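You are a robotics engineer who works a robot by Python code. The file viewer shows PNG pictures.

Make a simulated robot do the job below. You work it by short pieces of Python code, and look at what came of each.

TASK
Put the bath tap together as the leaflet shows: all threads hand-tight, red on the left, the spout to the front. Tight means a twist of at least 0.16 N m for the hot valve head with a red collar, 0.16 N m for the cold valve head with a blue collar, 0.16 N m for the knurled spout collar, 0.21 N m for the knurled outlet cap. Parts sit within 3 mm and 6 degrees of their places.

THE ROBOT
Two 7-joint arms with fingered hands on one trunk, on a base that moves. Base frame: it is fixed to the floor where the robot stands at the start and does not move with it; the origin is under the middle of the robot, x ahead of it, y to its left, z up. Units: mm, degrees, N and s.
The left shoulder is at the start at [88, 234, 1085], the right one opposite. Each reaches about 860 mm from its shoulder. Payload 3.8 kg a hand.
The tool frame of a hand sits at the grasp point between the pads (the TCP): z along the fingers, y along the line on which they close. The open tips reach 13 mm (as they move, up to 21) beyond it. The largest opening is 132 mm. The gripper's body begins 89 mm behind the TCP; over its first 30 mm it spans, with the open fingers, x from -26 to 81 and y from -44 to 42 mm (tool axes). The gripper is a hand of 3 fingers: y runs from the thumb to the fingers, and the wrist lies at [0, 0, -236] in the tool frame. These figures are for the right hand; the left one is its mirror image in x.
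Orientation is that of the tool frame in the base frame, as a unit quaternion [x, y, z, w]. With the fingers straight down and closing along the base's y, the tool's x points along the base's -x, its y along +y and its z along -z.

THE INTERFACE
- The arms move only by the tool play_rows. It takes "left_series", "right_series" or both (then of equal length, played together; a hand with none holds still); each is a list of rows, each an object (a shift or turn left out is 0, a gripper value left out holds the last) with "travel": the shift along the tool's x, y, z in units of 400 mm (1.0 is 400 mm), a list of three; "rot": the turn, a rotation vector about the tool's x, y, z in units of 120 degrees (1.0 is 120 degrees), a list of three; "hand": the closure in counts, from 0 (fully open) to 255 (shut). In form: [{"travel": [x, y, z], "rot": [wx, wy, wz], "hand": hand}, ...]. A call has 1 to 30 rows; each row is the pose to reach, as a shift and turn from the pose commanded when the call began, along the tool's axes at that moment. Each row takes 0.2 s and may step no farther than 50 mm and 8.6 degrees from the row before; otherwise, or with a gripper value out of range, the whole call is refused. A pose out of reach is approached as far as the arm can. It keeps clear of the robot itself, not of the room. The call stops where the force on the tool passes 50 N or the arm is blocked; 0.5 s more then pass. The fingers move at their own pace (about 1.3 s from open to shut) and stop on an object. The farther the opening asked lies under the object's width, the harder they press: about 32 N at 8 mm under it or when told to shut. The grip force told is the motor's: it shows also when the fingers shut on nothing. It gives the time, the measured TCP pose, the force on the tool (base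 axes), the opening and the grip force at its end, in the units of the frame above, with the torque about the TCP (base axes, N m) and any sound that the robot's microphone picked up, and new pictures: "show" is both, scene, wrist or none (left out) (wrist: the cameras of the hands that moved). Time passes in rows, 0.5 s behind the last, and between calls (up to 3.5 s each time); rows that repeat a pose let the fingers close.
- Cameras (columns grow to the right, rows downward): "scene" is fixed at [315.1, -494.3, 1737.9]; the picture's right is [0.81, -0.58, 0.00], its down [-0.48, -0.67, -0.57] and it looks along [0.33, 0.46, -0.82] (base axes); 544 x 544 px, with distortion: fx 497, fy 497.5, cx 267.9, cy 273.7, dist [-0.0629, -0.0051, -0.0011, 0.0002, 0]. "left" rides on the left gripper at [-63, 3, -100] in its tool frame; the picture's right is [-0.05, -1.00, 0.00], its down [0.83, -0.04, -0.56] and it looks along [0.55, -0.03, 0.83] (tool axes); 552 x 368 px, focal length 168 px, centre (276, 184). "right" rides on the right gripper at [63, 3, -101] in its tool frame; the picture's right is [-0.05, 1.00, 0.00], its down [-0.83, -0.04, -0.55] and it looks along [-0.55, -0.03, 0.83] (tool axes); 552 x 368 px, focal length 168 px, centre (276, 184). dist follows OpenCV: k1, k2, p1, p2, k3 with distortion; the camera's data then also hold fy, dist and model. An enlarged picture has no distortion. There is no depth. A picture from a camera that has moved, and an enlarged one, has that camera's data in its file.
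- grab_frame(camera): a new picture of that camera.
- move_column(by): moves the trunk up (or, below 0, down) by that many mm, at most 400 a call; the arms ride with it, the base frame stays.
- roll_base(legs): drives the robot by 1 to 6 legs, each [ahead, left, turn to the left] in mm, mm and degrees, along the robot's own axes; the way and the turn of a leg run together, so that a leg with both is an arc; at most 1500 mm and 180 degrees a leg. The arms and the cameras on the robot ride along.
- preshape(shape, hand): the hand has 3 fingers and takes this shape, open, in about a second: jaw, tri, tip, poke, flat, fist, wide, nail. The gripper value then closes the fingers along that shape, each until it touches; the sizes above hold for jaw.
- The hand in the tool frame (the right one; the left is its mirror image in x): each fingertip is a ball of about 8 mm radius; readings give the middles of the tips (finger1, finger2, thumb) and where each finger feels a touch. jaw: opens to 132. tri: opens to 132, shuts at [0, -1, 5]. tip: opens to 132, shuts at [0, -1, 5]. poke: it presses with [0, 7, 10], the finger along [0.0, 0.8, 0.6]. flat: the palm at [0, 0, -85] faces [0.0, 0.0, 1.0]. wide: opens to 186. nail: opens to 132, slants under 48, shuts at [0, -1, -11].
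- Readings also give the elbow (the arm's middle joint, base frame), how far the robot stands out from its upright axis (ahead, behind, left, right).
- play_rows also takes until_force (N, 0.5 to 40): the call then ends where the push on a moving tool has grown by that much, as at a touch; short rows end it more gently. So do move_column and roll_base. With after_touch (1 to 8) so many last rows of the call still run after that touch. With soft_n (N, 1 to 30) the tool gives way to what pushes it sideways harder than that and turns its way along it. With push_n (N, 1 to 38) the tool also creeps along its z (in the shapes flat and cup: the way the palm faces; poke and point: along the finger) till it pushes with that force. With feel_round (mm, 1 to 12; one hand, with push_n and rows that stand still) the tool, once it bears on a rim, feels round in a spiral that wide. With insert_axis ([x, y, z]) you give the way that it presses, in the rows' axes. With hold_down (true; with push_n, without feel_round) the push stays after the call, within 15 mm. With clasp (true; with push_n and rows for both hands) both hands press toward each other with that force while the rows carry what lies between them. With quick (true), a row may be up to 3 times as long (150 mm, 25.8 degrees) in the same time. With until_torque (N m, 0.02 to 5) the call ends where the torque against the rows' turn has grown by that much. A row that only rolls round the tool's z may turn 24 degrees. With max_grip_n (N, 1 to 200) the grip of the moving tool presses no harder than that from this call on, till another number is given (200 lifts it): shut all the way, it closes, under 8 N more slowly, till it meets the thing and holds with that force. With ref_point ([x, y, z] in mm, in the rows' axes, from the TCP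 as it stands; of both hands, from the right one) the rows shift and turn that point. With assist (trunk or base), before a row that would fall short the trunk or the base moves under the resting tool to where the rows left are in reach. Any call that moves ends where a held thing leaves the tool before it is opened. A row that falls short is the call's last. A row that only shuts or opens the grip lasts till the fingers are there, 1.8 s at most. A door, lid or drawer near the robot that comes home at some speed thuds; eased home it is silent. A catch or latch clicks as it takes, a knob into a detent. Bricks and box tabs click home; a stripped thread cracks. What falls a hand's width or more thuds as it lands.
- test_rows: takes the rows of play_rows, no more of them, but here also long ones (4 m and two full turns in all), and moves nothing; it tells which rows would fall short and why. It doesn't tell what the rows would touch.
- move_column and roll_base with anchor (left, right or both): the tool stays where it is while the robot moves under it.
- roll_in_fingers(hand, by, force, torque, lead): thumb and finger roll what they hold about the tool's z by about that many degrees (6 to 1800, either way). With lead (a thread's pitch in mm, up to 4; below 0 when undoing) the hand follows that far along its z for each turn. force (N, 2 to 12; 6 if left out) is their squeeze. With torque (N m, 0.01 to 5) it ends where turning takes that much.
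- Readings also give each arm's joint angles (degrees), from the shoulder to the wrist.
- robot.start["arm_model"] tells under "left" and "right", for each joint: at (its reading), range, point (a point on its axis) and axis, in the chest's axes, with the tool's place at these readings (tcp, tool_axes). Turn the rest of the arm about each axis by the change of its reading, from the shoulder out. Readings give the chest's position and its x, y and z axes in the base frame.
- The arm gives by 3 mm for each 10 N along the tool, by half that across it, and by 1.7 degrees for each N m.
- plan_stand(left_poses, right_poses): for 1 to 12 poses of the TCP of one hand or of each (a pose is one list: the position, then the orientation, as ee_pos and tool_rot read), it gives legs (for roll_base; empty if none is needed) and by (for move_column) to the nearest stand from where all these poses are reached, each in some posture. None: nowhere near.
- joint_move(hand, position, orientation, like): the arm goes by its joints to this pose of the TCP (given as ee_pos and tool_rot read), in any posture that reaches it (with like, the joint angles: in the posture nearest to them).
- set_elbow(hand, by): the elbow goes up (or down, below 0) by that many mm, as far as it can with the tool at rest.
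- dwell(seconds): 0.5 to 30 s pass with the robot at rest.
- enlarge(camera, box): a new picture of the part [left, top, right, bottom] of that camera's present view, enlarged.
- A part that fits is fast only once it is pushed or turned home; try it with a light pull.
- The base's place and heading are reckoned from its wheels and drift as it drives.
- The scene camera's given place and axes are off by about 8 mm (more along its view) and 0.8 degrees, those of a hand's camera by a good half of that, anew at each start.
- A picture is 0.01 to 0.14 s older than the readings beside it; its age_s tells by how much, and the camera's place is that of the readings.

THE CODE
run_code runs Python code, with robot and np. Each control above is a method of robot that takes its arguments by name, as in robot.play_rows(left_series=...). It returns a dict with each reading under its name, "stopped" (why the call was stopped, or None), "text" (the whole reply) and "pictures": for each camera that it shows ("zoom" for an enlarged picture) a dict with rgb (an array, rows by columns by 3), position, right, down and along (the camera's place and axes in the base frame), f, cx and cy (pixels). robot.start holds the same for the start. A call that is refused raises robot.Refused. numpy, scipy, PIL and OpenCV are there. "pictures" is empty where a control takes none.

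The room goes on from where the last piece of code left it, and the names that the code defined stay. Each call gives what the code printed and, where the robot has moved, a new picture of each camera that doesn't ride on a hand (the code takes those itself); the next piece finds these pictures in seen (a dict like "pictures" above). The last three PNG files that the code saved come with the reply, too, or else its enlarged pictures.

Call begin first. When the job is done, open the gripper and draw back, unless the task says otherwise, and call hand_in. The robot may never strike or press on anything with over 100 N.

Request:
begin()

```text
The code runs in /workdir/runs/start0.
clock: 0.0
left_ee_pos: [425.1, 113.3, 1079.9]
left_tool_rot: [0.0, 1.0, 0.0, 0.0]
left_force: [0.1, 0.3, -0.8]
left_wrist_torque: [-0.02, -0.02, 0.0]
left_finger_gap: 131.9
left_finger_force: 0.1
left_shape: jaw
left_fingertips: [[-12.6, 74.7, 5.5], [12.1, 74.1, 4.5], [-0.3, -74.4, 4.4]]
left_joint angles: [123.6, 58.0, -50.6, 104.6, -66.2, 115.2, -7.1]
left_elbow: [365.9, 374.1, 1180.8]
right_ee_pos: [374.0, -232.3, 1151.4]
right_tool_rot: [0.001, 1.0, 0.0, 0.001]
right_force: [0.5, -0.1, 0.0]
right_wrist_torque: [-0.01, 0.01, -0.01]
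right_finger_gap: 131.7
right_finger_force: 0.0
right_shape: jaw
right_fingertips: [[11.6, 73.8, 5.5], [-12.0, 73.5, 5.1], [0.0, -75.1, 3.0]]
right_joint angles: [21.4, 146.5, 34.8, 99.2, -32.5, 96.0, 130.0]
right_elbow: [138.7, -408.7, 1332.5]
trunk travel left (down, up): [-375.0, 107.0]
robot x, y, heading: [-2.0, 0.8, 0.1]
stands out: [512.0, 280.0, 442.0, 488.0]
chest position: [40.3, -0.2, 1074.6]
chest axes: [[0.8929, 0.0, -0.4503], [0.0, 1.0, 0.0], [0.4503, 0.0, 0.8929]]
at 0 s; pictures: scene
```

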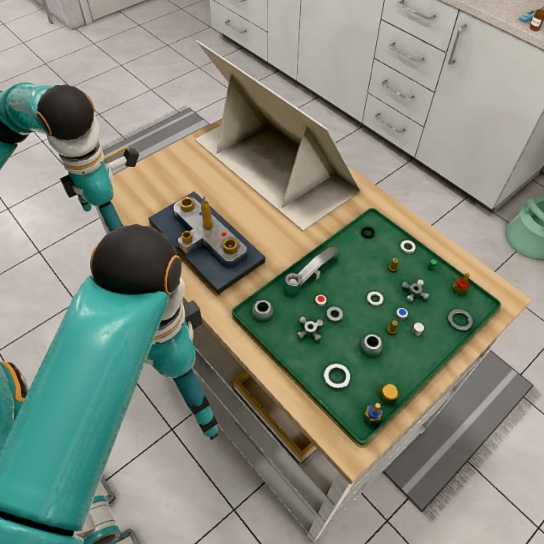

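```python
from PIL import Image
import json
print(robot.start.keys())
print(robot.start['arm_model'])
def save(p,name,scale=1):
    im=Image.fromarray(p['rgb'])
    if scale!=1: im=im.resize((int(im.width*scale),int(im.height*scale)),Image.LANCZOS)
    im.save(name)
r=robot.enlarge(camera='scene',box=[220,190,520,460]); save(r['pictures']['zoom'],'a.png')
print({k:v for k,v in r['pictures']['zoom'].items() if k!='rgb'}, r['pictures']['zoom']['rgb'].shape)
r=robot.grab_frame(camera='left'); save(r['pictures']['left'],'b.png',2)
r=robot.grab_frame(camera='right'); save(r['pictures']['right'],'c.png',2)
print({k:v for k,v in r['pictures']['right'].items() if k!='rgb'})
```

```text
dict_keys(['stopped', 'text', 'clock', 'left_ee_pos', 'left_tool_rot', 'left_force', 'left_wrist_torque', 'left_finger_gap', 'left_finger_force', 'left_shape', 'left_fingertips', 'left_joint angles', 'left_elbow', 'right_ee_pos', 'right_tool_rot', 'right_force', 'right_wrist_torque', 'right_finger_gap', 'right_finger_force', 'right_shape', 'right_fingertips', 'right_joint angles', 'right_elbow', 'trunk travel left (down, up)', 'robot x, y, heading', 'stands out', 'chest position', 'chest axes', 'pictures', 'arm_model'])
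{'left': {'at': [123.6, 58.04, -50.62, 104.6, -66.22, 115.16, -7.13], 'range': [[-66.0, 170.0], [-23.0, 147.0], [-147.0, 147.0], [2.0, 144.0], [-164.0, 164.0], [-115.0, 115.0], [-172.0, 172.0]], 'point': [[20.0, 173.9, 0.0], [37.0, 233.5, 30.3], [97.9, 282.0, 87.7], [242.2, 371.5, 239.3], [252.1, 294.4, 301.7], [233.6, 112.7, 388.8], [258.4, 112.7, 339.7]], 'axis': [[0.0, -0.9553, -0.2955], [-0.5534, -0.2461, 0.7957], [-0.63, -0.5012, -0.5932], [0.7734, -0.3361, -0.5374], [0.0911, 0.898, -0.4305], [0.8859, 0.1243, 0.4468], [-0.4504, 0.0002, 0.8928]], 'slides': [False, False, False, False, False, False, False], 'tcp': [340.0, 112.6, 177.8], 'tool_axes': [[-0.8928, -0.0002, -0.4504], [0.0, 1.0, -0.0003], [0.4504, -0.0002, -0.8928]]}, 'right': {'at': [21.4, 146.51, 34.78, 99.2, -32.47, 96.02, 130.01], 'range': [[-66.0, 170.0], [-23.0, 147.0], [-147.0, 147.0], [2.0, 144.0], [-164.0, 164.0], [-115.0, 115.0], [-172.0, 172.0]], 'point': [[20.0, -173.9, 0.0], [27.4, -242.5, 1.3], [5.1, -297.1, 78.0], [-29.2, -408.1, 273.7], [27.2, -361.2, 341.2], [155.3, -232.0, 429.8], [180.1, -232.0, 380.8]], 'axis': [[0.0, -0.9553, 0.2955], [-0.9311, -0.1078, -0.3485], [-0.2312, -0.5646, 0.7923], [-0.7628, 0.6106, 0.2126], [0.633, 0.6384, 0.4378], [-0.573, 0.7667, -0.2895], [0.4512, 0.0002, -0.8924]], 'slides': [False, False, False, False, False, False, False], 'tcp': [261.9, -231.9, 218.9], 'tool_axes': [[-0.8924, 0.0012, -0.4512], [0.001, 1.0, 0.0007], [0.4512, 0.0002, -0.8924]]}}
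{'position': array([ 315.1, -494.3, 1737.9]), 'right': array([ 0.812 , -0.5837,  0.    ]), 'down': array([-0.4796, -0.6672, -0.5699]), 'along': array([ 0.3327,  0.4628, -0.8217]), 'f': 878.5, 'cx': 85.5, 'cy': 177.6, 'age_s': 0.073} (544, 544, 3)
{'position': array([ 311.1, -228.7, 1251.2]), 'right': array([5.230e-02, 9.986e-01, 5.000e-04]), 'down': array([ 0.8307, -0.0438,  0.555 ]), 'along': array([ 0.5544, -0.0286, -0.8319]), 'f': 168.1, 'cx': 276.0, 'cy': 184.0, 'age_s': 0.031}
at 0 s; pictures: a.png, b.png, c.png
```

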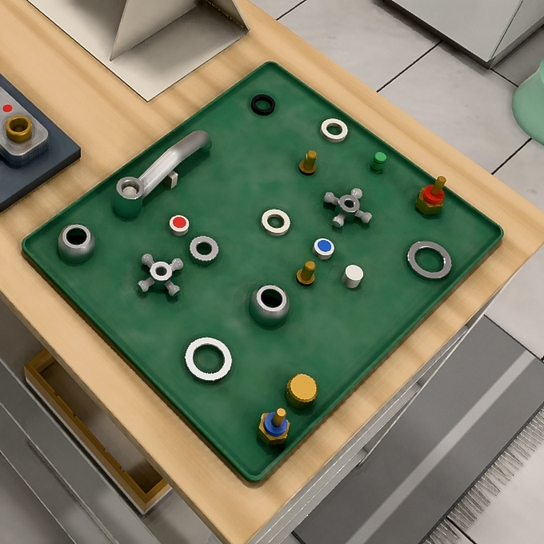

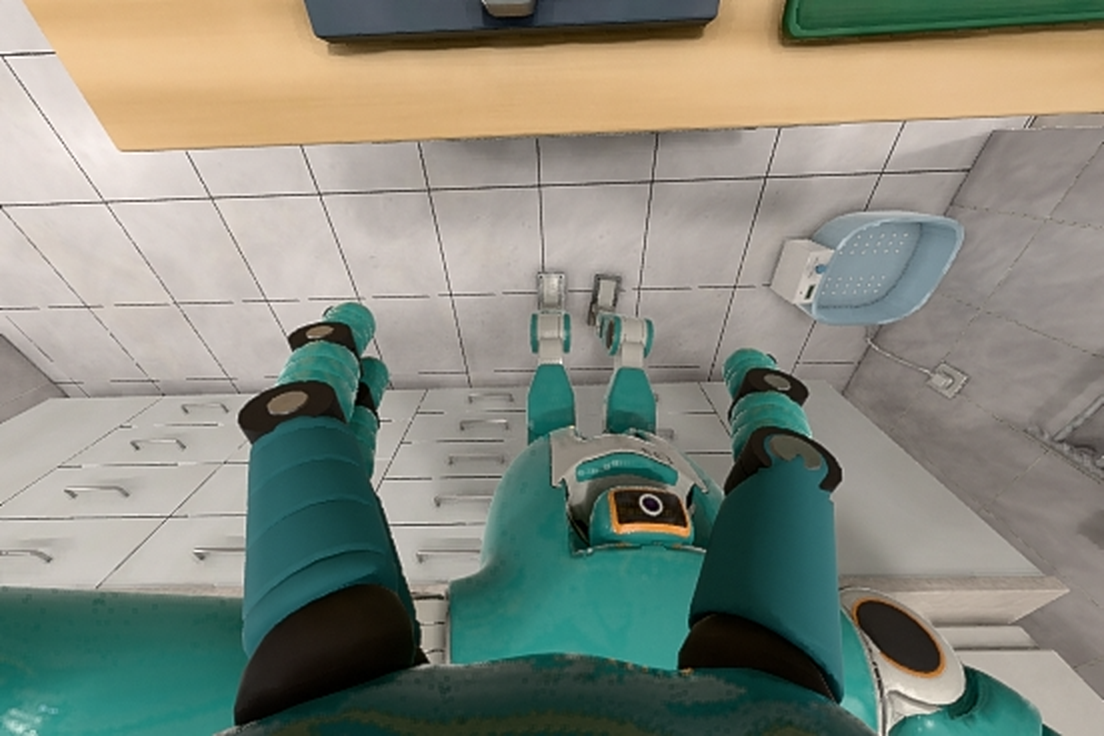

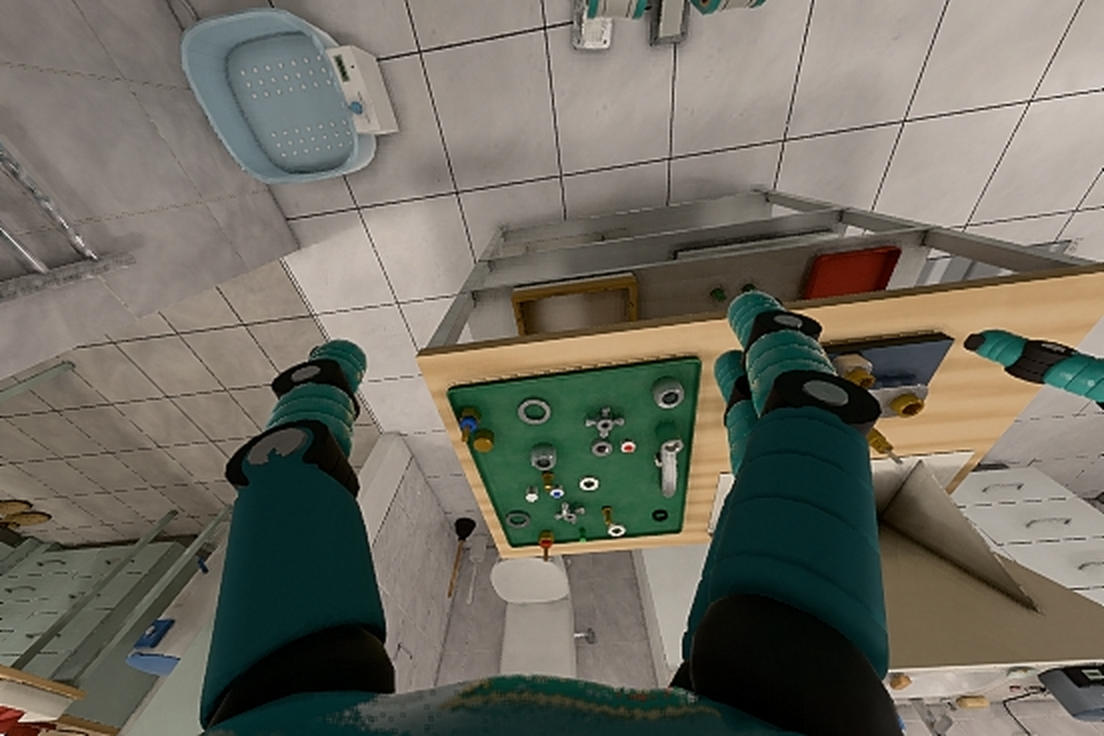

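```python
r=robot.enlarge(camera='scene',box=[170,20,390,240]); save(r['pictures']['zoom'],'a.png',1.6)
r=robot.enlarge(camera='scene',box=[140,175,275,310]); save(r['pictures']['zoom'],'b.png',1.6)
r=robot.enlarge(camera='right',box=[400,180,552,368]); save(r['pictures']['zoom'],'c.png',1.6)
```

```text
at 0 s; pictures: a.png, b.png, c.png
```

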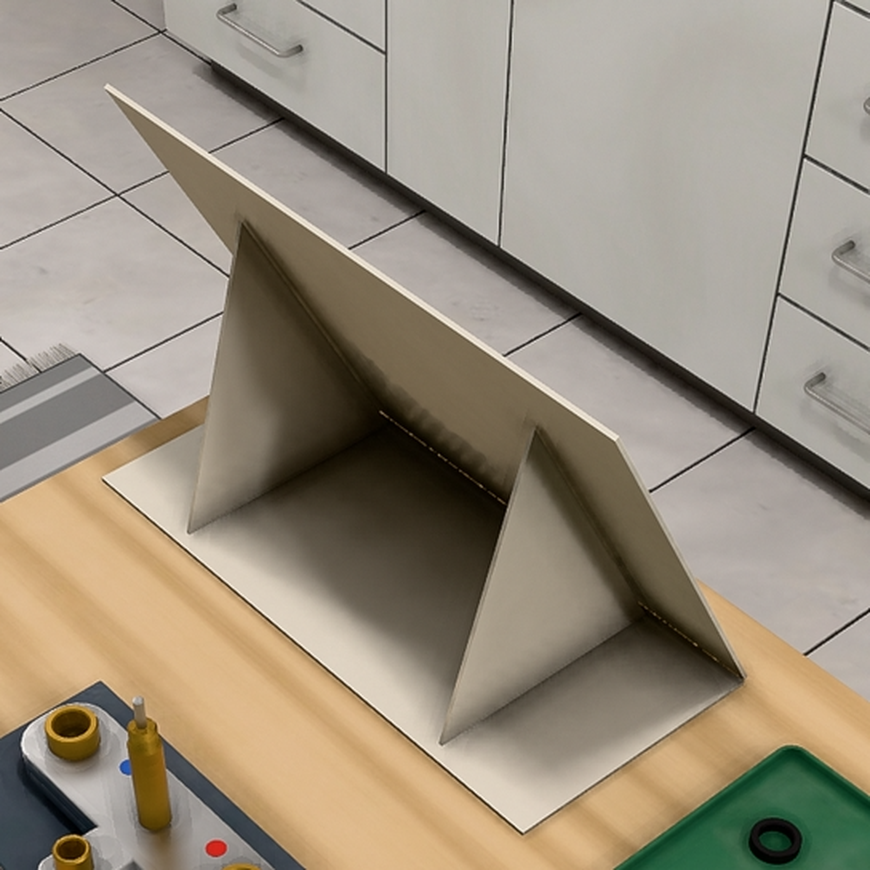

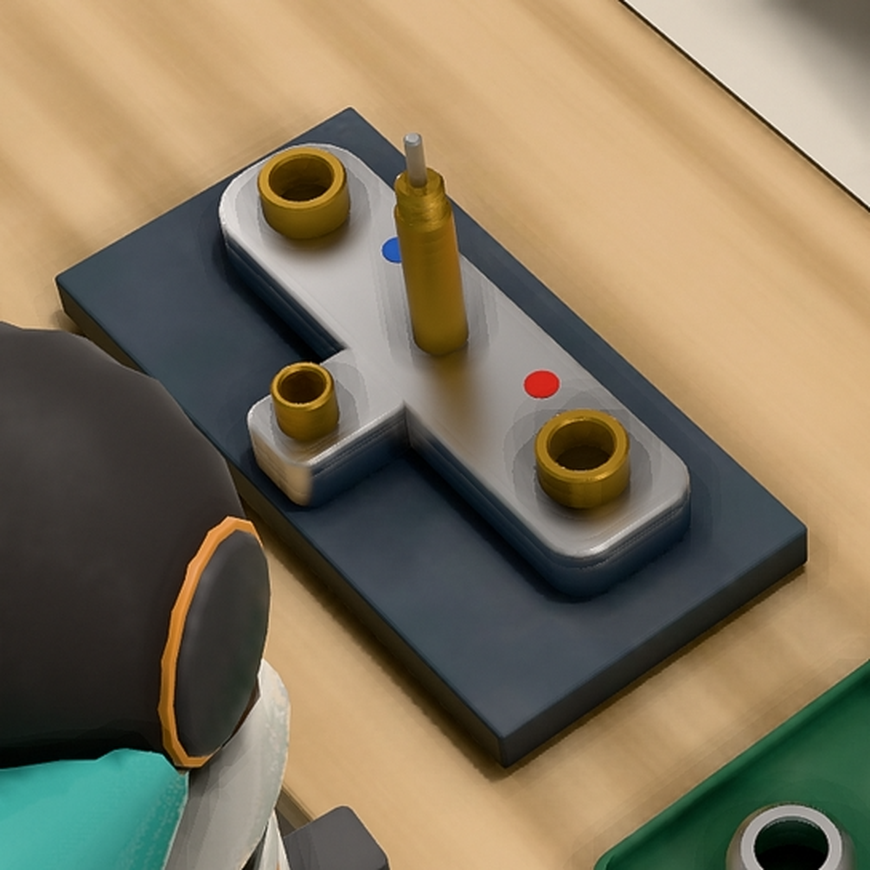

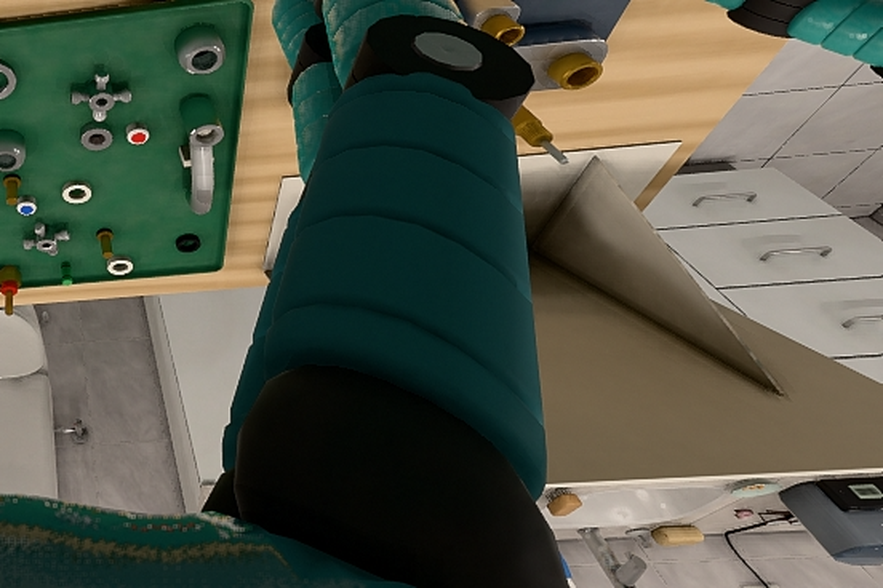

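```python
import cv2
from scipy.spatial.transform import Rotation as Rot
np.set_printoptions(precision=2,suppress=True,linewidth=150)
def ray(p,u,v):
    if 'dist' in p and p['dist'] is not None:
        K=np.array([[p['f'],0,p['cx']],[0,p.get('fy',p['f']),p['cy']],[0,0,1]])
        x,y=cv2.undistortPoints(np.array([[[u,v]]],float),K,np.array(p['dist'],float))[0,0]
    else:
        x=(u-p['cx'])/p['f']; y=(v-p['cy'])/p['f']
    d=np.array(p['along'])+x*np.array(p['right'])+y*np.array(p['down'])
    return np.array(p['position'],float),d/np.linalg.norm(d)
def onz(p,u,v,z):
    o,d=ray(p,u,v); return o+d*(z-o[2])/d[2]
def tri(*obs):
    A=np.zeros((3,3));b=np.zeros(3);R=[]
    for p,u,v in obs:
        o,d=ray(p,u,v);M=np.eye(3)-np.outer(d,d);A+=M;b+=M@o;R.append((o,M))
    X=np.linalg.solve(A,b)
    return X,[round(float(np.linalg.norm(M@(X-o))),1) for o,M in R]
def proj(p,X):
    v=np.array(X,float)-p['position']
    c=np.array([v@p['right'],v@p['down'],v@p['along']])
    if 'dist' in p and p['dist'] is not None:
        K=np.array([[p['f'],0,p['cx']],[0,p.get('fy',p['f']),p['cy']],[0,0,1]])
        return cv2.projectPoints(c.reshape(1,3),np.zeros(3),np.zeros(3),K,np.array(p['dist'],float))[0].ravel()
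    return np.array([p['cx']+p['f']*c[0]/c[2],p['cy']+p['f']*c[1]/c[2]])
S0=robot.start['pictures']['scene']; print({k:v for k,v in S0.items() if k!='rgb'})
R0=robot.grab_frame(camera='right')['pictures']['right']
for s,rr in [((233,312),(350,179)),((362,445),(225,193)),((500,305),(254,272)),((372,209),(341,267)),((321,299),(314,223)),((402,312),(278,246)),((356,480),(209,175))]:
    print(tri((S0,*s),(R0,*rr)))
```

```text
{'position': array([ 315.1, -494.3, 1737.9]), 'right': array([ 0.81, -0.58,  0.  ]), 'down': array([-0.48, -0.67, -0.57]), 'along': array([ 0.33,  0.46, -0.82]), 'f': 497.0, 'cx': 267.9, 'cy': 273.7, 'fy': 497.5, 'dist': array([-0.06, -0.01, -0.  ,  0.  ,  0.  ]), 'model': 'radial', 'age_s': 0.073}
(array([550.01, -49.71, 885.16]), [1.0, 1.0])
(array([ 592.11, -391.33,  862.24]), [1.7, 1.7])
(array([1004.65, -353.46,  871.95]), [4.4, 4.4])
(array([962.69,  -5.98, 882.45]), [0.5, 0.5])
(array([ 711.63, -128.12,  881.82]), [2.4, 2.4])
(array([ 825.03, -246.06,  878.95]), [2.7, 2.7])
(array([ 546.98, -430.33,  839.92]), [2.5, 2.5])
at 0 s; pictures: none, as the robot has not moved
```

```python
print(S0['right'].tolist(),S0['dist'].tolist())
for n,(u,v,z) in dict(tab_nr=(356,480,870),tab_fr=(531,299,870),tab_left=(112,178,870),tab_fl=(222,120,870),st_nl=(196,141,872),st_nr=(302,230,872),st_fr=(358,191,872),
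   pl_nr=(218,294,870),pl_fr=(265,262,870),pl_nl=(149,218,885),pl_fl=(194,192,885),hot=(230,245,925),cold=(187,203,925),outlet=(187,235,925),post=(208,228,910)).items():
    print(n,onz(S0,u,v,z))
print(tri((S0,198,42),(R0,552,335)))
for z in (1000,1050,1100,1150): print(z,onz(S0,198,42,z),onz(S0,326,130,z))
```

```text
[0.812, -0.5837, 0.0] [-0.0629, -0.0051, -0.0011, 0.0002, 0.0]
tab_nr [ 541.42 -431.32  870.  ]
tab_fr [1075.26 -379.    870.  ]
tab_left [521.04 453.63 870.  ]
tab_fl [862.05 480.92 870.  ]
st_nl [759.29 446.21 872.  ]
st_nr [798.3   45.88 872.  ]
st_fr [982.82  63.21 872.  ]
pl_nr [552.89  13.3  870.  ]
pl_fr [679.36  23.13 870.  ]
pl_nl [530.65 268.95 885.  ]
pl_fl [655.58 278.69 885.  ]
hot [622.64  68.2  925.  ]
cold [609.82 222.65 925.  ]
outlet [563.61 143.62 925.  ]
post [615.14 145.59 910.  ]
(array([ 794.6 ,  369.17, 1149.18]), [38.3, 38.3])
1000 [ 907.18  656.05 1000.  ] [ 953.09  166.78 1000.  ]
1050 [ 867.06  578.1  1050.  ] [ 909.86  121.98 1050.  ]
1100 [ 826.94  500.16 1100.  ] [ 866.63   77.19 1100.  ]
1150 [ 786.82  422.21 1150.  ] [ 823.4    32.39 1150.  ]
at 0 s; pictures: none, as the robot has not moved
```

```python
last={}
last.update(robot.start)
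def upd(r):
    for k,v in r.items():
        if k not in('pictures',): last[k]=v
    return r
def pose(h):
    return np.array(last[h+'_ee_pos'],float),Rot.from_quat(last[h+'_tool_rot'])
DOWN=Rot.from_quat([0,1,0,0])
def Rz(a): return Rot.from_euler('z',a,degrees=True)
def Ry(a): return Rot.from_euler('y',a,degrees=True)
def Rx(a): return Rot.from_euler('x',a,degrees=True)
def P(p,R): return [float(x) for x in p]+[float(x) for x in R.as_quat()]
for nm,kw in dict(
  view=dict(left_poses=[P([1050,255,1200],Ry(-45)*Rz(0)*DOWN)]),
  far=dict(right_poses=[P([960,-280,890],DOWN),P([940,-40,890],DOWN),P([620,70,940],DOWN),P([610,222,940],DOWN)]),
  far2=dict(right_poses=[P([960,-280,890],DOWN)]),
  tap=dict(right_poses=[P([620,70,940],DOWN),P([610,222,940],DOWN)])).items():
    try: print(nm,robot.plan_stand(**kw)['text'])
    except Exception as e: print(nm,e)
r=robot.enlarge(camera='left',box=[200,110,400,310]); save(r['pictures']['zoom'],'a.png',1.5)
r=robot.enlarge(camera='scene',box=[0,340,204,544]); save(r['pictures']['zoom'],'b.png',1.5)
```

```text
view legs: [[150.0, 150.0, 0.0], [0.0, 0.0, -60.0]]
by: 100.0
far legs: [[225.0, -225.0, 0.0], [0.0, 0.0, 90.0]]
by: 0.0
far2 legs: [[225.0, -225.0, 0.0], [0.0, 0.0, 60.0]]
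by: 0.0
tap legs: [[150.0, 225.0, 0.0]]
by: 0.0
at 0 s; pictures: scene, a.png, b.png
```

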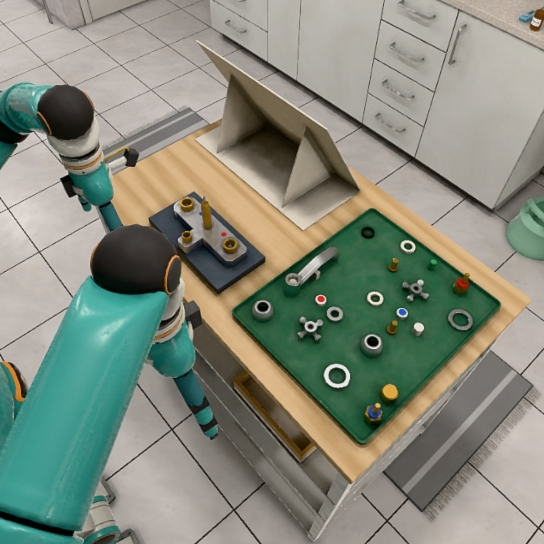

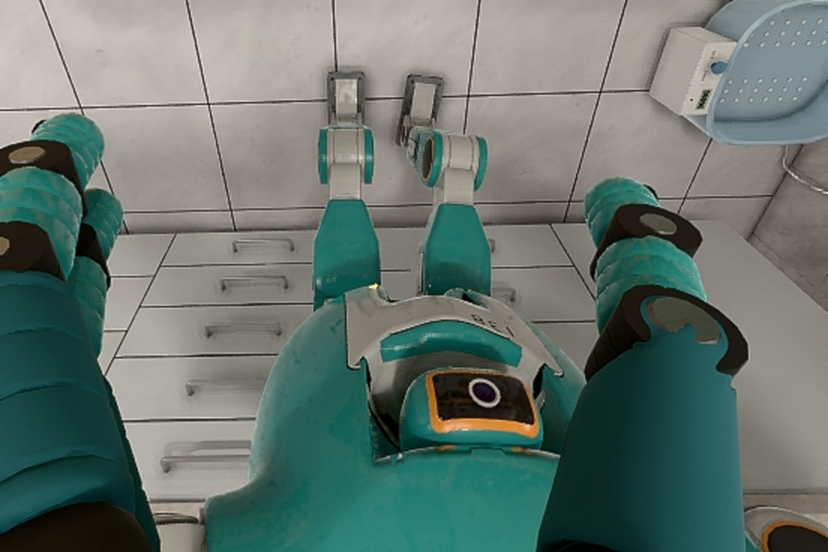

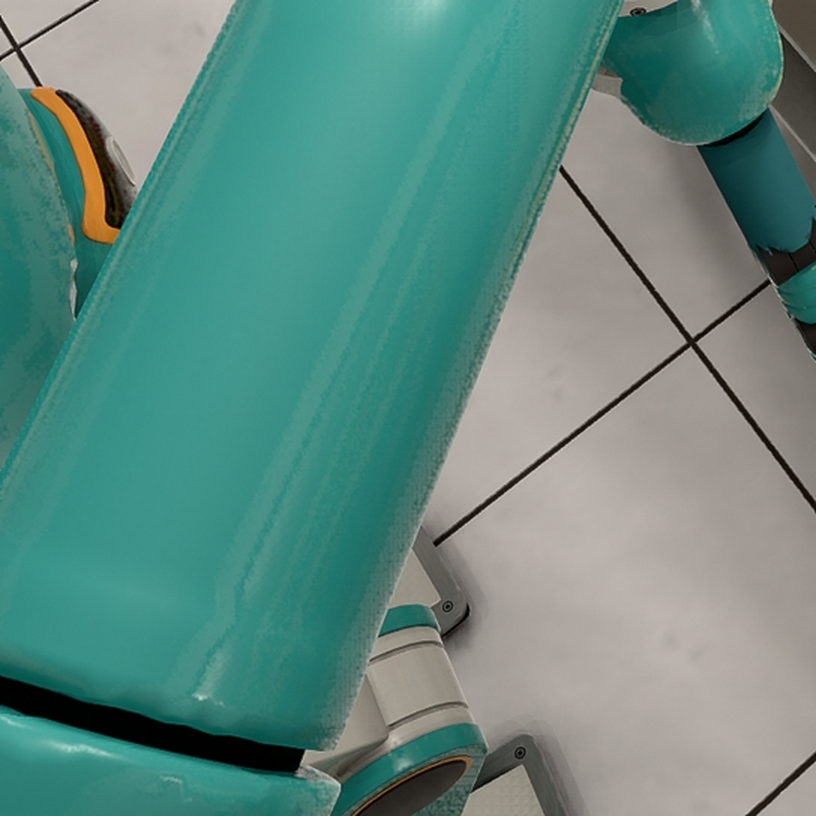

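```python
def rows_to(h,p=None,R=None,step=35,astep=7,hand=None,p0=None,R0=None,nmin=1):
    a,b=pose(h)
    p0=a if p0 is None else p0; R0=b if R0 is None else R0
    p=p0 if p is None else np.array(p,float); R=R0 if R is None else R
    d=R0.inv().apply(p-p0); w=(R0.inv()*R).as_rotvec(degrees=True)
    n=max(nmin,int(np.ceil(np.linalg.norm(d)/step)),int(np.ceil(np.linalg.norm(w)/astep)))
    rows=[]
    for i in range(1,n+1):
        row={'travel':(d*i/n/400).tolist(),'rot':(w*i/n/120).tolist()}
        if hand is not None: row['hand']=int(hand)
        rows.append(row)
    return rows
def play(h,rows,**kw):
    return upd(robot.play_rows(**{h+'_series':rows},**kw))
def st(h):
    p,R=pose(h)
    e=(R*DOWN.inv()).as_euler('ZYX',degrees=True)
    print(h,'p',p,'ypr',e,'F',last[h+'_force'],'T',last[h+'_wrist_torque'],'gap',last[h+'_finger_gap'],'gf',last[h+'_finger_force'],'q',last[h+'_joint angles'],'stop',last.get('stopped'))
def goto(h,p=None,R=None,step=35,astep=7,hand=None,quiet=False,**kw):
    p0,R0=pose(h)
    p=p0 if p is None else np.array(p,float); R=R0 if R is None else R
    while True:
        rows=rows_to(h,p,R,step,astep,hand)
        r=play(h,rows[:30],**kw)
        if len(rows)<=30 or r['stopped']: break
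    if not quiet: st(h)
    return r
def test(h,p=None,R=None):
    t=robot.test_rows(**{h+'_series':rows_to(h,p,R,step=1e9,astep=1e9,nmin=10)})['text']; print(t)
def grab(c):
    return robot.grab_frame(camera=c)['pictures'][c]
def zoom(c,box):
    return robot.enlarge(camera=c,box=[int(round(x)) for x in box])['pictures']['zoom']
r=upd(robot.move_column(by=100)); print(r['text'])
r=upd(robot.roll_base(legs=[[200,0,0]])); print(r['text'])
```

```text
clock: 1.8
left_ee_pos: [426.1, 112.3, 1178.4]
left_tool_rot: [0.0, 1.0, 0.002, -0.002]
left_force: [-0.1, 0.2, 0.6]
left_wrist_torque: [-0.01, 0.0, 0.01]
left_finger_gap: 131.9
left_finger_force: 0.1
left_shape: jaw
left_fingertips: [[-12.6, 74.7, 5.5], [12.1, 74.1, 4.5], [-0.3, -74.4, 4.4]]
left_joint angles: [104.3, 50.0, -52.1, 93.7, -73.5, 114.6, -17.6]
left_elbow: [315.1, 357.3, 1282.5]
right_ee_pos: [375.9, -231.5, 1250.8]
right_tool_rot: [0.0, 1.0, -0.001, -0.001]
right_force: [0.1, 0.3, 0.3]
right_wrist_torque: [-0.03, 0.02, 0.03]
right_finger_gap: 131.7
right_finger_force: 0.1
right_shape: jaw
right_fingertips: [[11.6, 73.8, 5.5], [-12.0, 73.5, 5.1], [0.0, -75.1, 3.0]]
right_joint angles: [-23.0, 146.7, 60.2, 88.6, -41.8, 98.5, 130.3]
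right_elbow: [140.9, -403.6, 1424.6]
trunk travel left (down, up): [-475.0, 7.0]
robot x, y, heading: [-1.9, 0.8, 0.1]
stands out: [514.0, 280.0, 431.0, 485.0]
chest position: [-10.4, 0.4, 1178.9]
chest axes: [[0.9884, 0.0001, -0.1517], [-0.0001, 1.0, -0.0002], [0.1517, 0.0002, 0.9884]]
clock: 4.0
left_ee_pos: [625.4, 111.8, 1180.2]
left_tool_rot: [0.001, 1.0, -0.001, 0.0]
left_force: [-0.3, -0.1, 0.1]
left_wrist_torque: [0.02, 0.01, -0.01]
left_finger_gap: 131.9
left_finger_force: 0.1
left_shape: jaw
left_fingertips: [[-12.6, 74.7, 5.5], [12.1, 74.1, 4.5], [-0.3, -74.4, 4.4]]
left_joint angles: [104.1, 50.2, -51.9, 93.8, -73.4, 114.5, -17.6]
left_elbow: [521.1, 358.0, 1285.8]
right_ee_pos: [574.5, -232.5, 1251.8]
right_tool_rot: [0.001, 1.0, -0.001, 0.001]
right_force: [-0.2, -0.5, -0.7]
right_wrist_torque: [0.01, -0.02, -0.02]
right_finger_gap: 131.7
right_finger_force: 0.0
right_shape: jaw
right_fingertips: [[11.6, 73.8, 5.5], [-12.0, 73.5, 5.1], [0.0, -75.1, 3.0]]
right_joint angles: [-23.0, 146.7, 60.2, 88.7, -41.8, 98.5, 130.3]
right_elbow: [339.8, -403.9, 1422.2]
trunk travel left (down, up): [-476.0, 5.0]
robot x, y, heading: [202.6, -1.3, -0.2]
stands out: [511.0, 280.0, 432.0, 485.0]
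chest position: [189.1, 1.7, 1179.0]
chest axes: [[0.989, -0.0016, -0.148], [0.0017, 1.0, 0.0], [0.148, -0.0003, 0.989]]
at 4 s; pictures: scene
```

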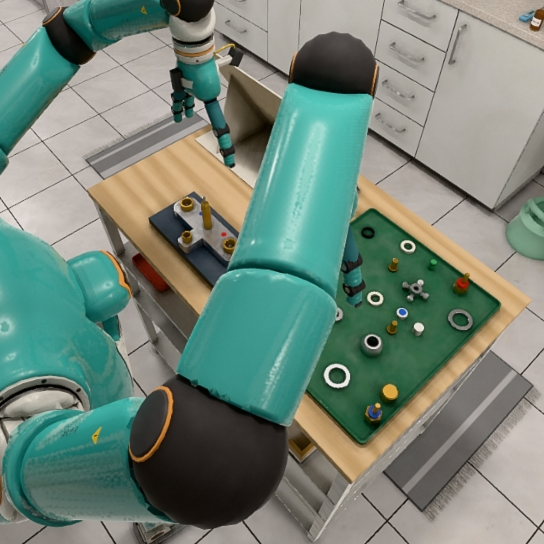

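```python
L1=grab('left');R1=grab('right');S1=seen['scene']
save(L1,'a.png',2);save(R1,'b.png',2)
for pit in (30,45,60):
  for x in (900,950,1000):
    print(pit,x,end=' ');test('left',[x,255,1230],Ry(-pit)*DOWN)
```

```text
30 900 every row is in reach
left fingertips at the last pose, as now bent (base frame): [[914.0, 330.0, 1232.0], [893.0, 330.0, 1220.0], [903.0, 181.0, 1226.0]]
30 950 left hand would fall short: row 10 (row 10: the arm is stretched; short by 36.0 mm and 3.0 degrees; no clear posture reaches the last pose from here; it does with the base 100.0 mm ahead and 0.0 to the left; it does with the tool turned by [18.0, -21.0, 11.0] degrees about the base axes; with assist the robot looks for a place from which the rows are in reach)
left fingertips at the last pose, as now bent (base frame): [[964.0, 330.0, 1232.0], [943.0, 330.0, 1220.0], [953.0, 181.0, 1226.0]]
30 1000 left hand would fall short: row 8, 9, 10 (row 8: the arm is stretched; short by 32.0 mm and 2.0 degrees; no clear posture reaches the last pose from here; it does with the base 200.0 mm ahead and 0.0 to the left; with assist the robot looks for a place from which the rows are in reach)
left fingertips at the last pose, as now bent (base frame): [[1014.0, 330.0, 1232.0], [993.0, 330.0, 1220.0], [1003.0, 181.0, 1226.0]]
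45 900 every row is in reach
left fingertips at the last pose, as now bent (base frame): [[913.0, 330.0, 1235.0], [896.0, 330.0, 1218.0], [904.0, 181.0, 1227.0]]
45 950 every row is in reach
left fingertips at the last pose, as now bent (base frame): [[963.0, 330.0, 1235.0], [946.0, 330.0, 1218.0], [954.0, 181.0, 1227.0]]
45 1000 left hand would fall short: row 10 (row 10: the arm is stretched; short by 20.0 mm and 2.0 degrees; the last pose is in reach with the trunk moved by -50.0 mm; with assist the robot looks for a place from which the rows are in reach)
left fingertips at the last pose, as now bent (base frame): [[1013.0, 330.0, 1235.0], [996.0, 330.0, 1218.0], [1004.0, 181.0, 1227.0]]
60 900 every row is in reach
left fingertips at the last pose, as now bent (base frame): [[911.0, 330.0, 1238.0], [899.0, 330.0, 1217.0], [904.0, 181.0, 1228.0]]
60 950 every row is in reach
left fingertips at the last pose, as now bent (base frame): [[961.0, 330.0, 1238.0], [949.0, 330.0, 1217.0], [954.0, 181.0, 1228.0]]
60 1000 every row is in reach
left fingertips at the last pose, as now bent (base frame): [[1011.0, 330.0, 1238.0], [999.0, 330.0, 1217.0], [1004.0, 181.0, 1228.0]]
at 4 s; pictures: scene, a.png, b.png
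```

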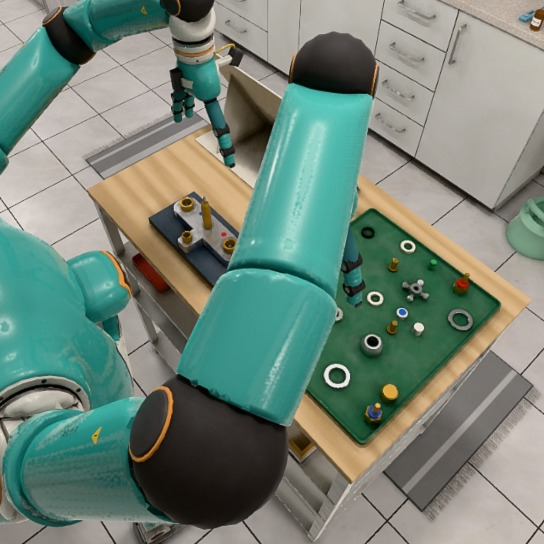

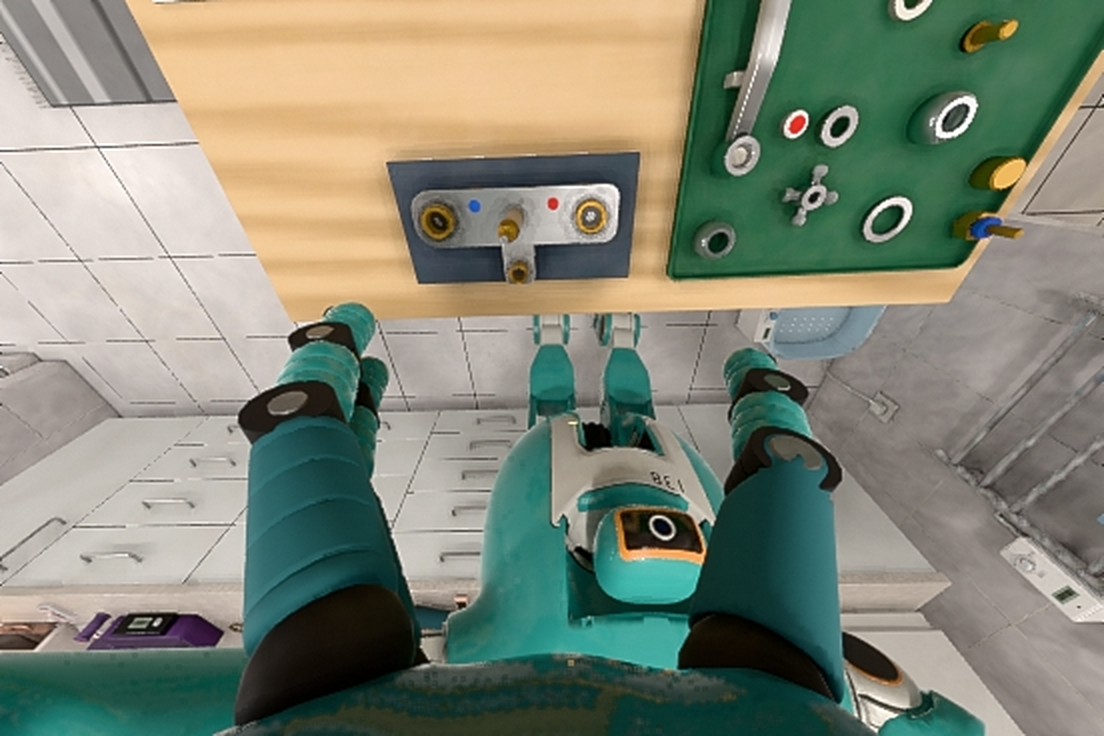

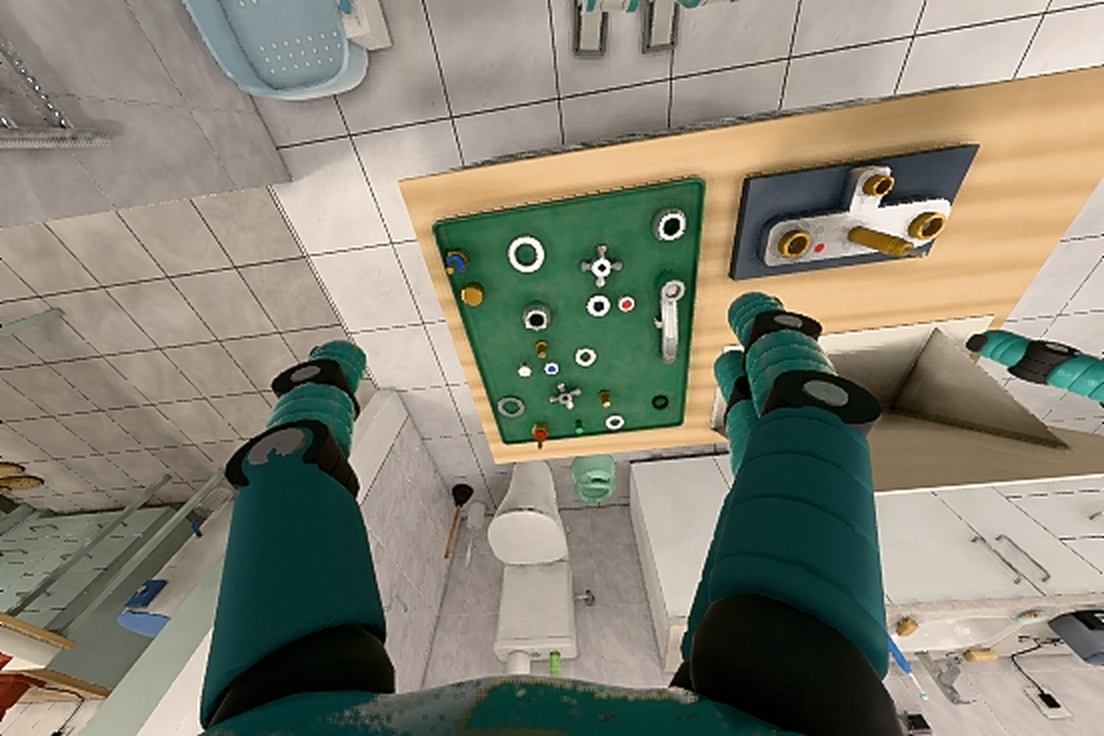

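```python
print('head',tri((L1,331,264),(S1,125,279)))
print('toes',onz(R1,295,27,20),onz(R1,330,25,20))
print('tab nr',tri((L1,474,150),(R1,200,91),(S1,354,481)))
print('tab nl',tri((L1,147,160),(S1,87,190)))
print('hot',tri((L1,296,108),(R1,397,122),(S1,231,244)))
print('cold',tri((L1,218,111),(R1,465,113),(S1,187,203)))
print('outlet',tri((L1,259,136),(R1,439,93),(S1,187,235)))
print('reddot',tri((L1,276.5,102),(R1,409.5,123.5),(S1,224,234.5)))
print('redcap',tri((L1,398,62),(R1,313,152),(S0,321,299)))
print('strut top',tri((R1,532,223),(S0,231,76)))
print('strut foot',tri((R1,468,163.5),(S0,218,154)))
```

```text
head (array([ 385.97,   -6.99, 1094.95]), [2.3, 2.3])
toes [ 300.79 -106.71   20.  ] [303.45  97.18  20.  ]
tab nr (array([ 541.27, -428.73,  852.01]), [2.7, 1.6, 1.1])
tab nl (array([458.37, 478.46, 841.9 ]), [3.2, 3.2])
hot (array([630.86,  72.5 , 914.95]), [1.1, 4.4, 3.5])
cold (array([617.19, 230.99, 912.78]), [1.1, 4.6, 3.7])
outlet (array([569.67, 148.06, 913.47]), [0.9, 5.1, 4.8])
reddot (array([638.4 , 112.23, 903.7 ]), [1.1, 4.4, 3.4])
redcap (array([ 717.66, -124.27,  873.26]), [2.2, 4.5, 2.5])
strut top (array([ 854.07,  393.04, 1056.75]), [6.0, 6.0])
strut foot (array([796.99, 395.61, 847.01]), [4.0, 4.0])
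at 4 s; pictures: none, as the robot has not moved
```

```python
goto('left',[660,180,1240],Ry(-20)*DOWN)
goto('left',[965,255,1220],Ry(-45)*DOWN)
print(last['left_elbow'])
L2=grab('left');save(L2,'a.png',2)
```

```text
left p [ 662.1  180.6 1238.5] ypr [ -0.08 -19.81  -0.22] F [-0.1, 0.1, -0.4] T [-0.01, -0.03, 0.02] gap 131.9 gf 0.0 q [114.4, 67.3, -62.3, 101.1, -78.4, 102.3, -28.0] stop None
left p [ 963.2  259.3 1221.6] ypr [  0.33 -45.03   0.11] F [-0.8, 1.1, -0.2] T [0.03, 0.0, -0.02] gap 131.9 gf 0.1 q [106.8, 46.9, -67.5, 44.7, -104.3, 67.0, -66.5] stop None
[522.1, 335.6, 1290.3]
at 8 s; pictures: scene, a.png
```

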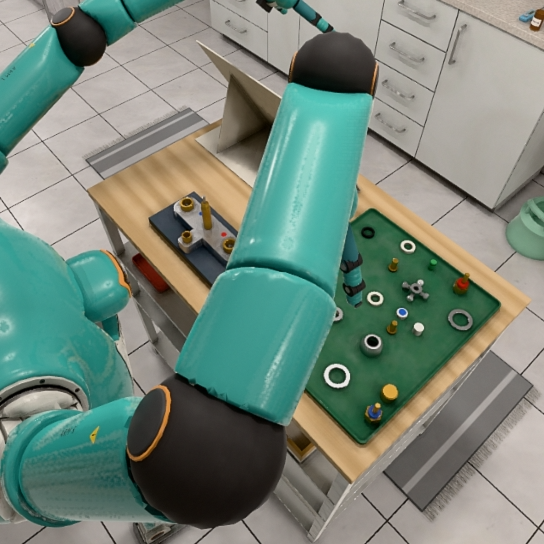

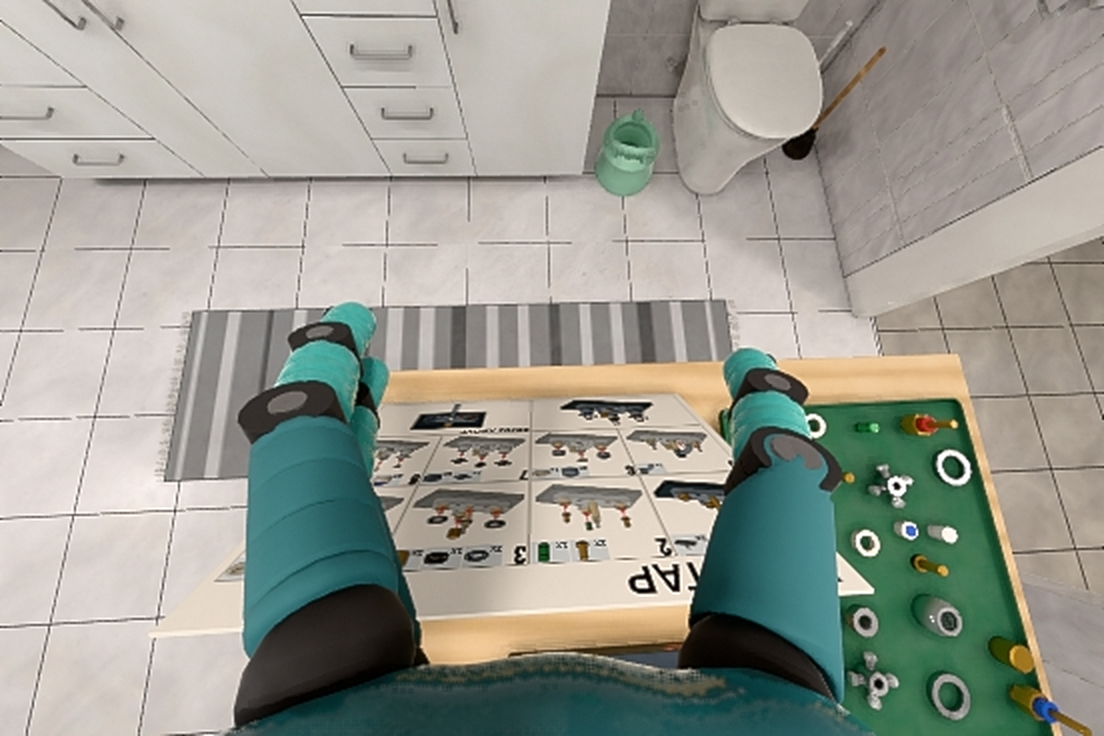

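```python
TLc,e1=tri((L2,75,318),(S0,197,41.5)); TRc,e2=tri((L2,437,297),(S0,326,130)); BRc,e3=tri((L2,338,197),(S0,358,191))
print(TLc,e1,TRc,e2,BRc,e3)
r=upd(robot.roll_base(legs=[[60,0,0]])); st('left'); print(last['robot x, y, heading'])
for pit in (30,45,60):
  for x,z in ((1000,1100),(1030,1100),(1060,1130),(1100,1150)):
    print(pit,x,z,end=' ');print(robot.test_rows(left_series=rows_to('left',[x,255,z],Ry(-pit)*DOWN,1e9,1e9,nmin=5))['text'].split('\n')[0][:200])
```

```text
[ 813.69  476.97 1114.85] [1.8, 1.8] [ 850.04   58.22 1120.65] [1.3, 1.3] [998.16  70.45 858.62] [4.8, 4.8]
left p [ 980.9  258.2 1220.4] ypr [  0.39 -45.03  -0.04] F [0.0, -0.6, -0.6] T [0.0, 0.01, -0.02] gap 131.9 gf 0.0 q [106.8, 47.0, -67.5, 44.8, -104.3, 67.0, -66.4] stop stopped in leg 1: the robot was blocked (the scanner: something stands in the base's way); the commanded pose is now the measured one
[224.2, 1.7, -0.3]
30 1000 1100 left hand would fall short: row 4, 5 (row 4: the arm is stretched; short by 18.0 mm and 2.0 degrees; the last pose is in reach with the trunk moved by -50.0 mm; with assist the robot looks for a place
30 1030 1100 left hand would fall short: row 3, 4, 5 (row 3: the arm is stretched; short by 27.0 mm and 3.0 degrees; no clear posture reaches the last pose from here; it does with the base 100.0 mm ahead and 0.0 t
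30 1060 1130 left hand would fall short: row 2, 3, 4, 5 (row 2: the arm is stretched; short by 17.0 mm and 2.0 degrees; no clear posture reaches the last pose from here; it does with the base 200.0 mm ahead and 0.
30 1100 1150 left hand would fall short: row 2, 3, 4, 5 (row 2: the arm is stretched; short by 30.0 mm and 3.0 degrees; no clear posture reaches the last pose from here; it does with the base 200.0 mm ahead and 0.
45 1000 1100 every row is in reach
45 1030 1100 every row is in reach
45 1060 1130 left hand would fall short: row 3, 4, 5 (row 3: the arm is stretched; short by 10.0 mm and 0.0 degrees; the last pose is in reach with the trunk moved by -100.0 mm; with assist the robot looks for a p
45 1100 1150 left hand would fall short: row 2, 3, 4, 5 (row 2: the arm is stretched; short by 15.0 mm and 0.0 degrees; no clear posture reaches the last pose from here; it does with the base 200.0 mm ahead and 0.
60 1000 1100 every row is in reach
60 1030 1100 every row is in reach
60 1060 1130 every row is in reach
60 1100 1150 left hand would fall short: row 3, 4, 5 (row 3: the arm is stretched; short by 4.0 mm and 0.0 degrees; the last pose is in reach with the trunk moved by -50.0 mm; with assist the robot looks for a pla
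at 10 s; pictures: scene
```

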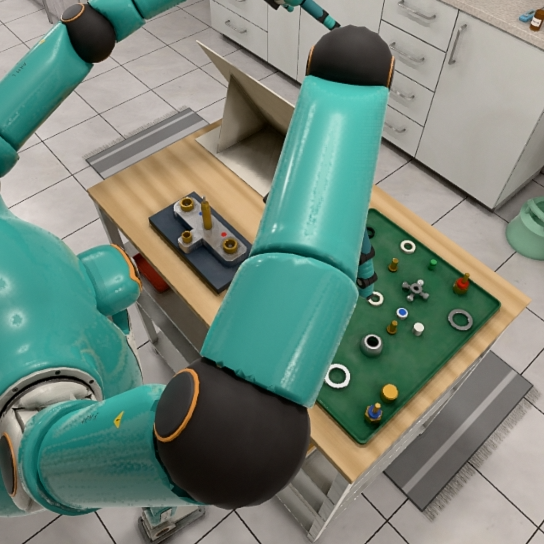

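```python
eu=(TLc-TRc); eu[2]=0; W_=np.linalg.norm(eu); eu/=W_
ev=BRc-TRc; ev-=eu*(ev@eu); H_=np.linalg.norm(ev); ev/=H_
print(W_,H_)
def rectify(p,u0,u1,v0,v1,s=5):
    src=np.float32([proj(p,TRc+eu*u+ev*v) for u,v in((u0,v0),(u1,v0),(u1,v1),(u0,v1))])
    w,h=int((u1-u0)*s),int((v1-v0)*s)
    M=cv2.getPerspectiveTransform(src,np.float32([[0,0],[w,0],[w,h],[0,h]]))
    return cv2.warpPerspective(p['rgb'],M,(w,h),flags=cv2.INTER_CUBIC)
def leafshot(cam,u0,u1,v0,v1,s=8):
    p=grab(cam)
    q=np.array([proj(p,TRc+eu*u+ev*v) for u,v in((u0,v0),(u1,v0),(u1,v1),(u0,v1))])
    b=[max(0,q[:,0].min()-2),max(0,q[:,1].min()-2),min(552,q[:,0].max()+2),min(368,q[:,1].max()+2)]
    z=zoom(cam,b)
    return rectify(z,u0,u1,v0,v1,s),z
goto('left',[1005,170,1160],Ry(-41)*DOWN)
L3=grab('left');save(L3,'a.png',2)
im,z=leafshot('left',0,215,20,310,4); Image.fromarray(im).save('b.png'); print(z['rgb'].shape)
```

```text
420.32378020216146 301.24894675150216
left p [1005.5  169.3 1160.5] ypr [  0.09 -40.96   0.09] F [-0.5, -0.1, -0.8] T [-0.01, -0.03, -0.02] gap 131.9 gf 0.1 q [108.4, 26.8, -68.7, 20.7, -103.6, 64.2, -71.2] stop None
(368, 552, 3)
at 12 s; pictures: scene, a.png, b.png
```

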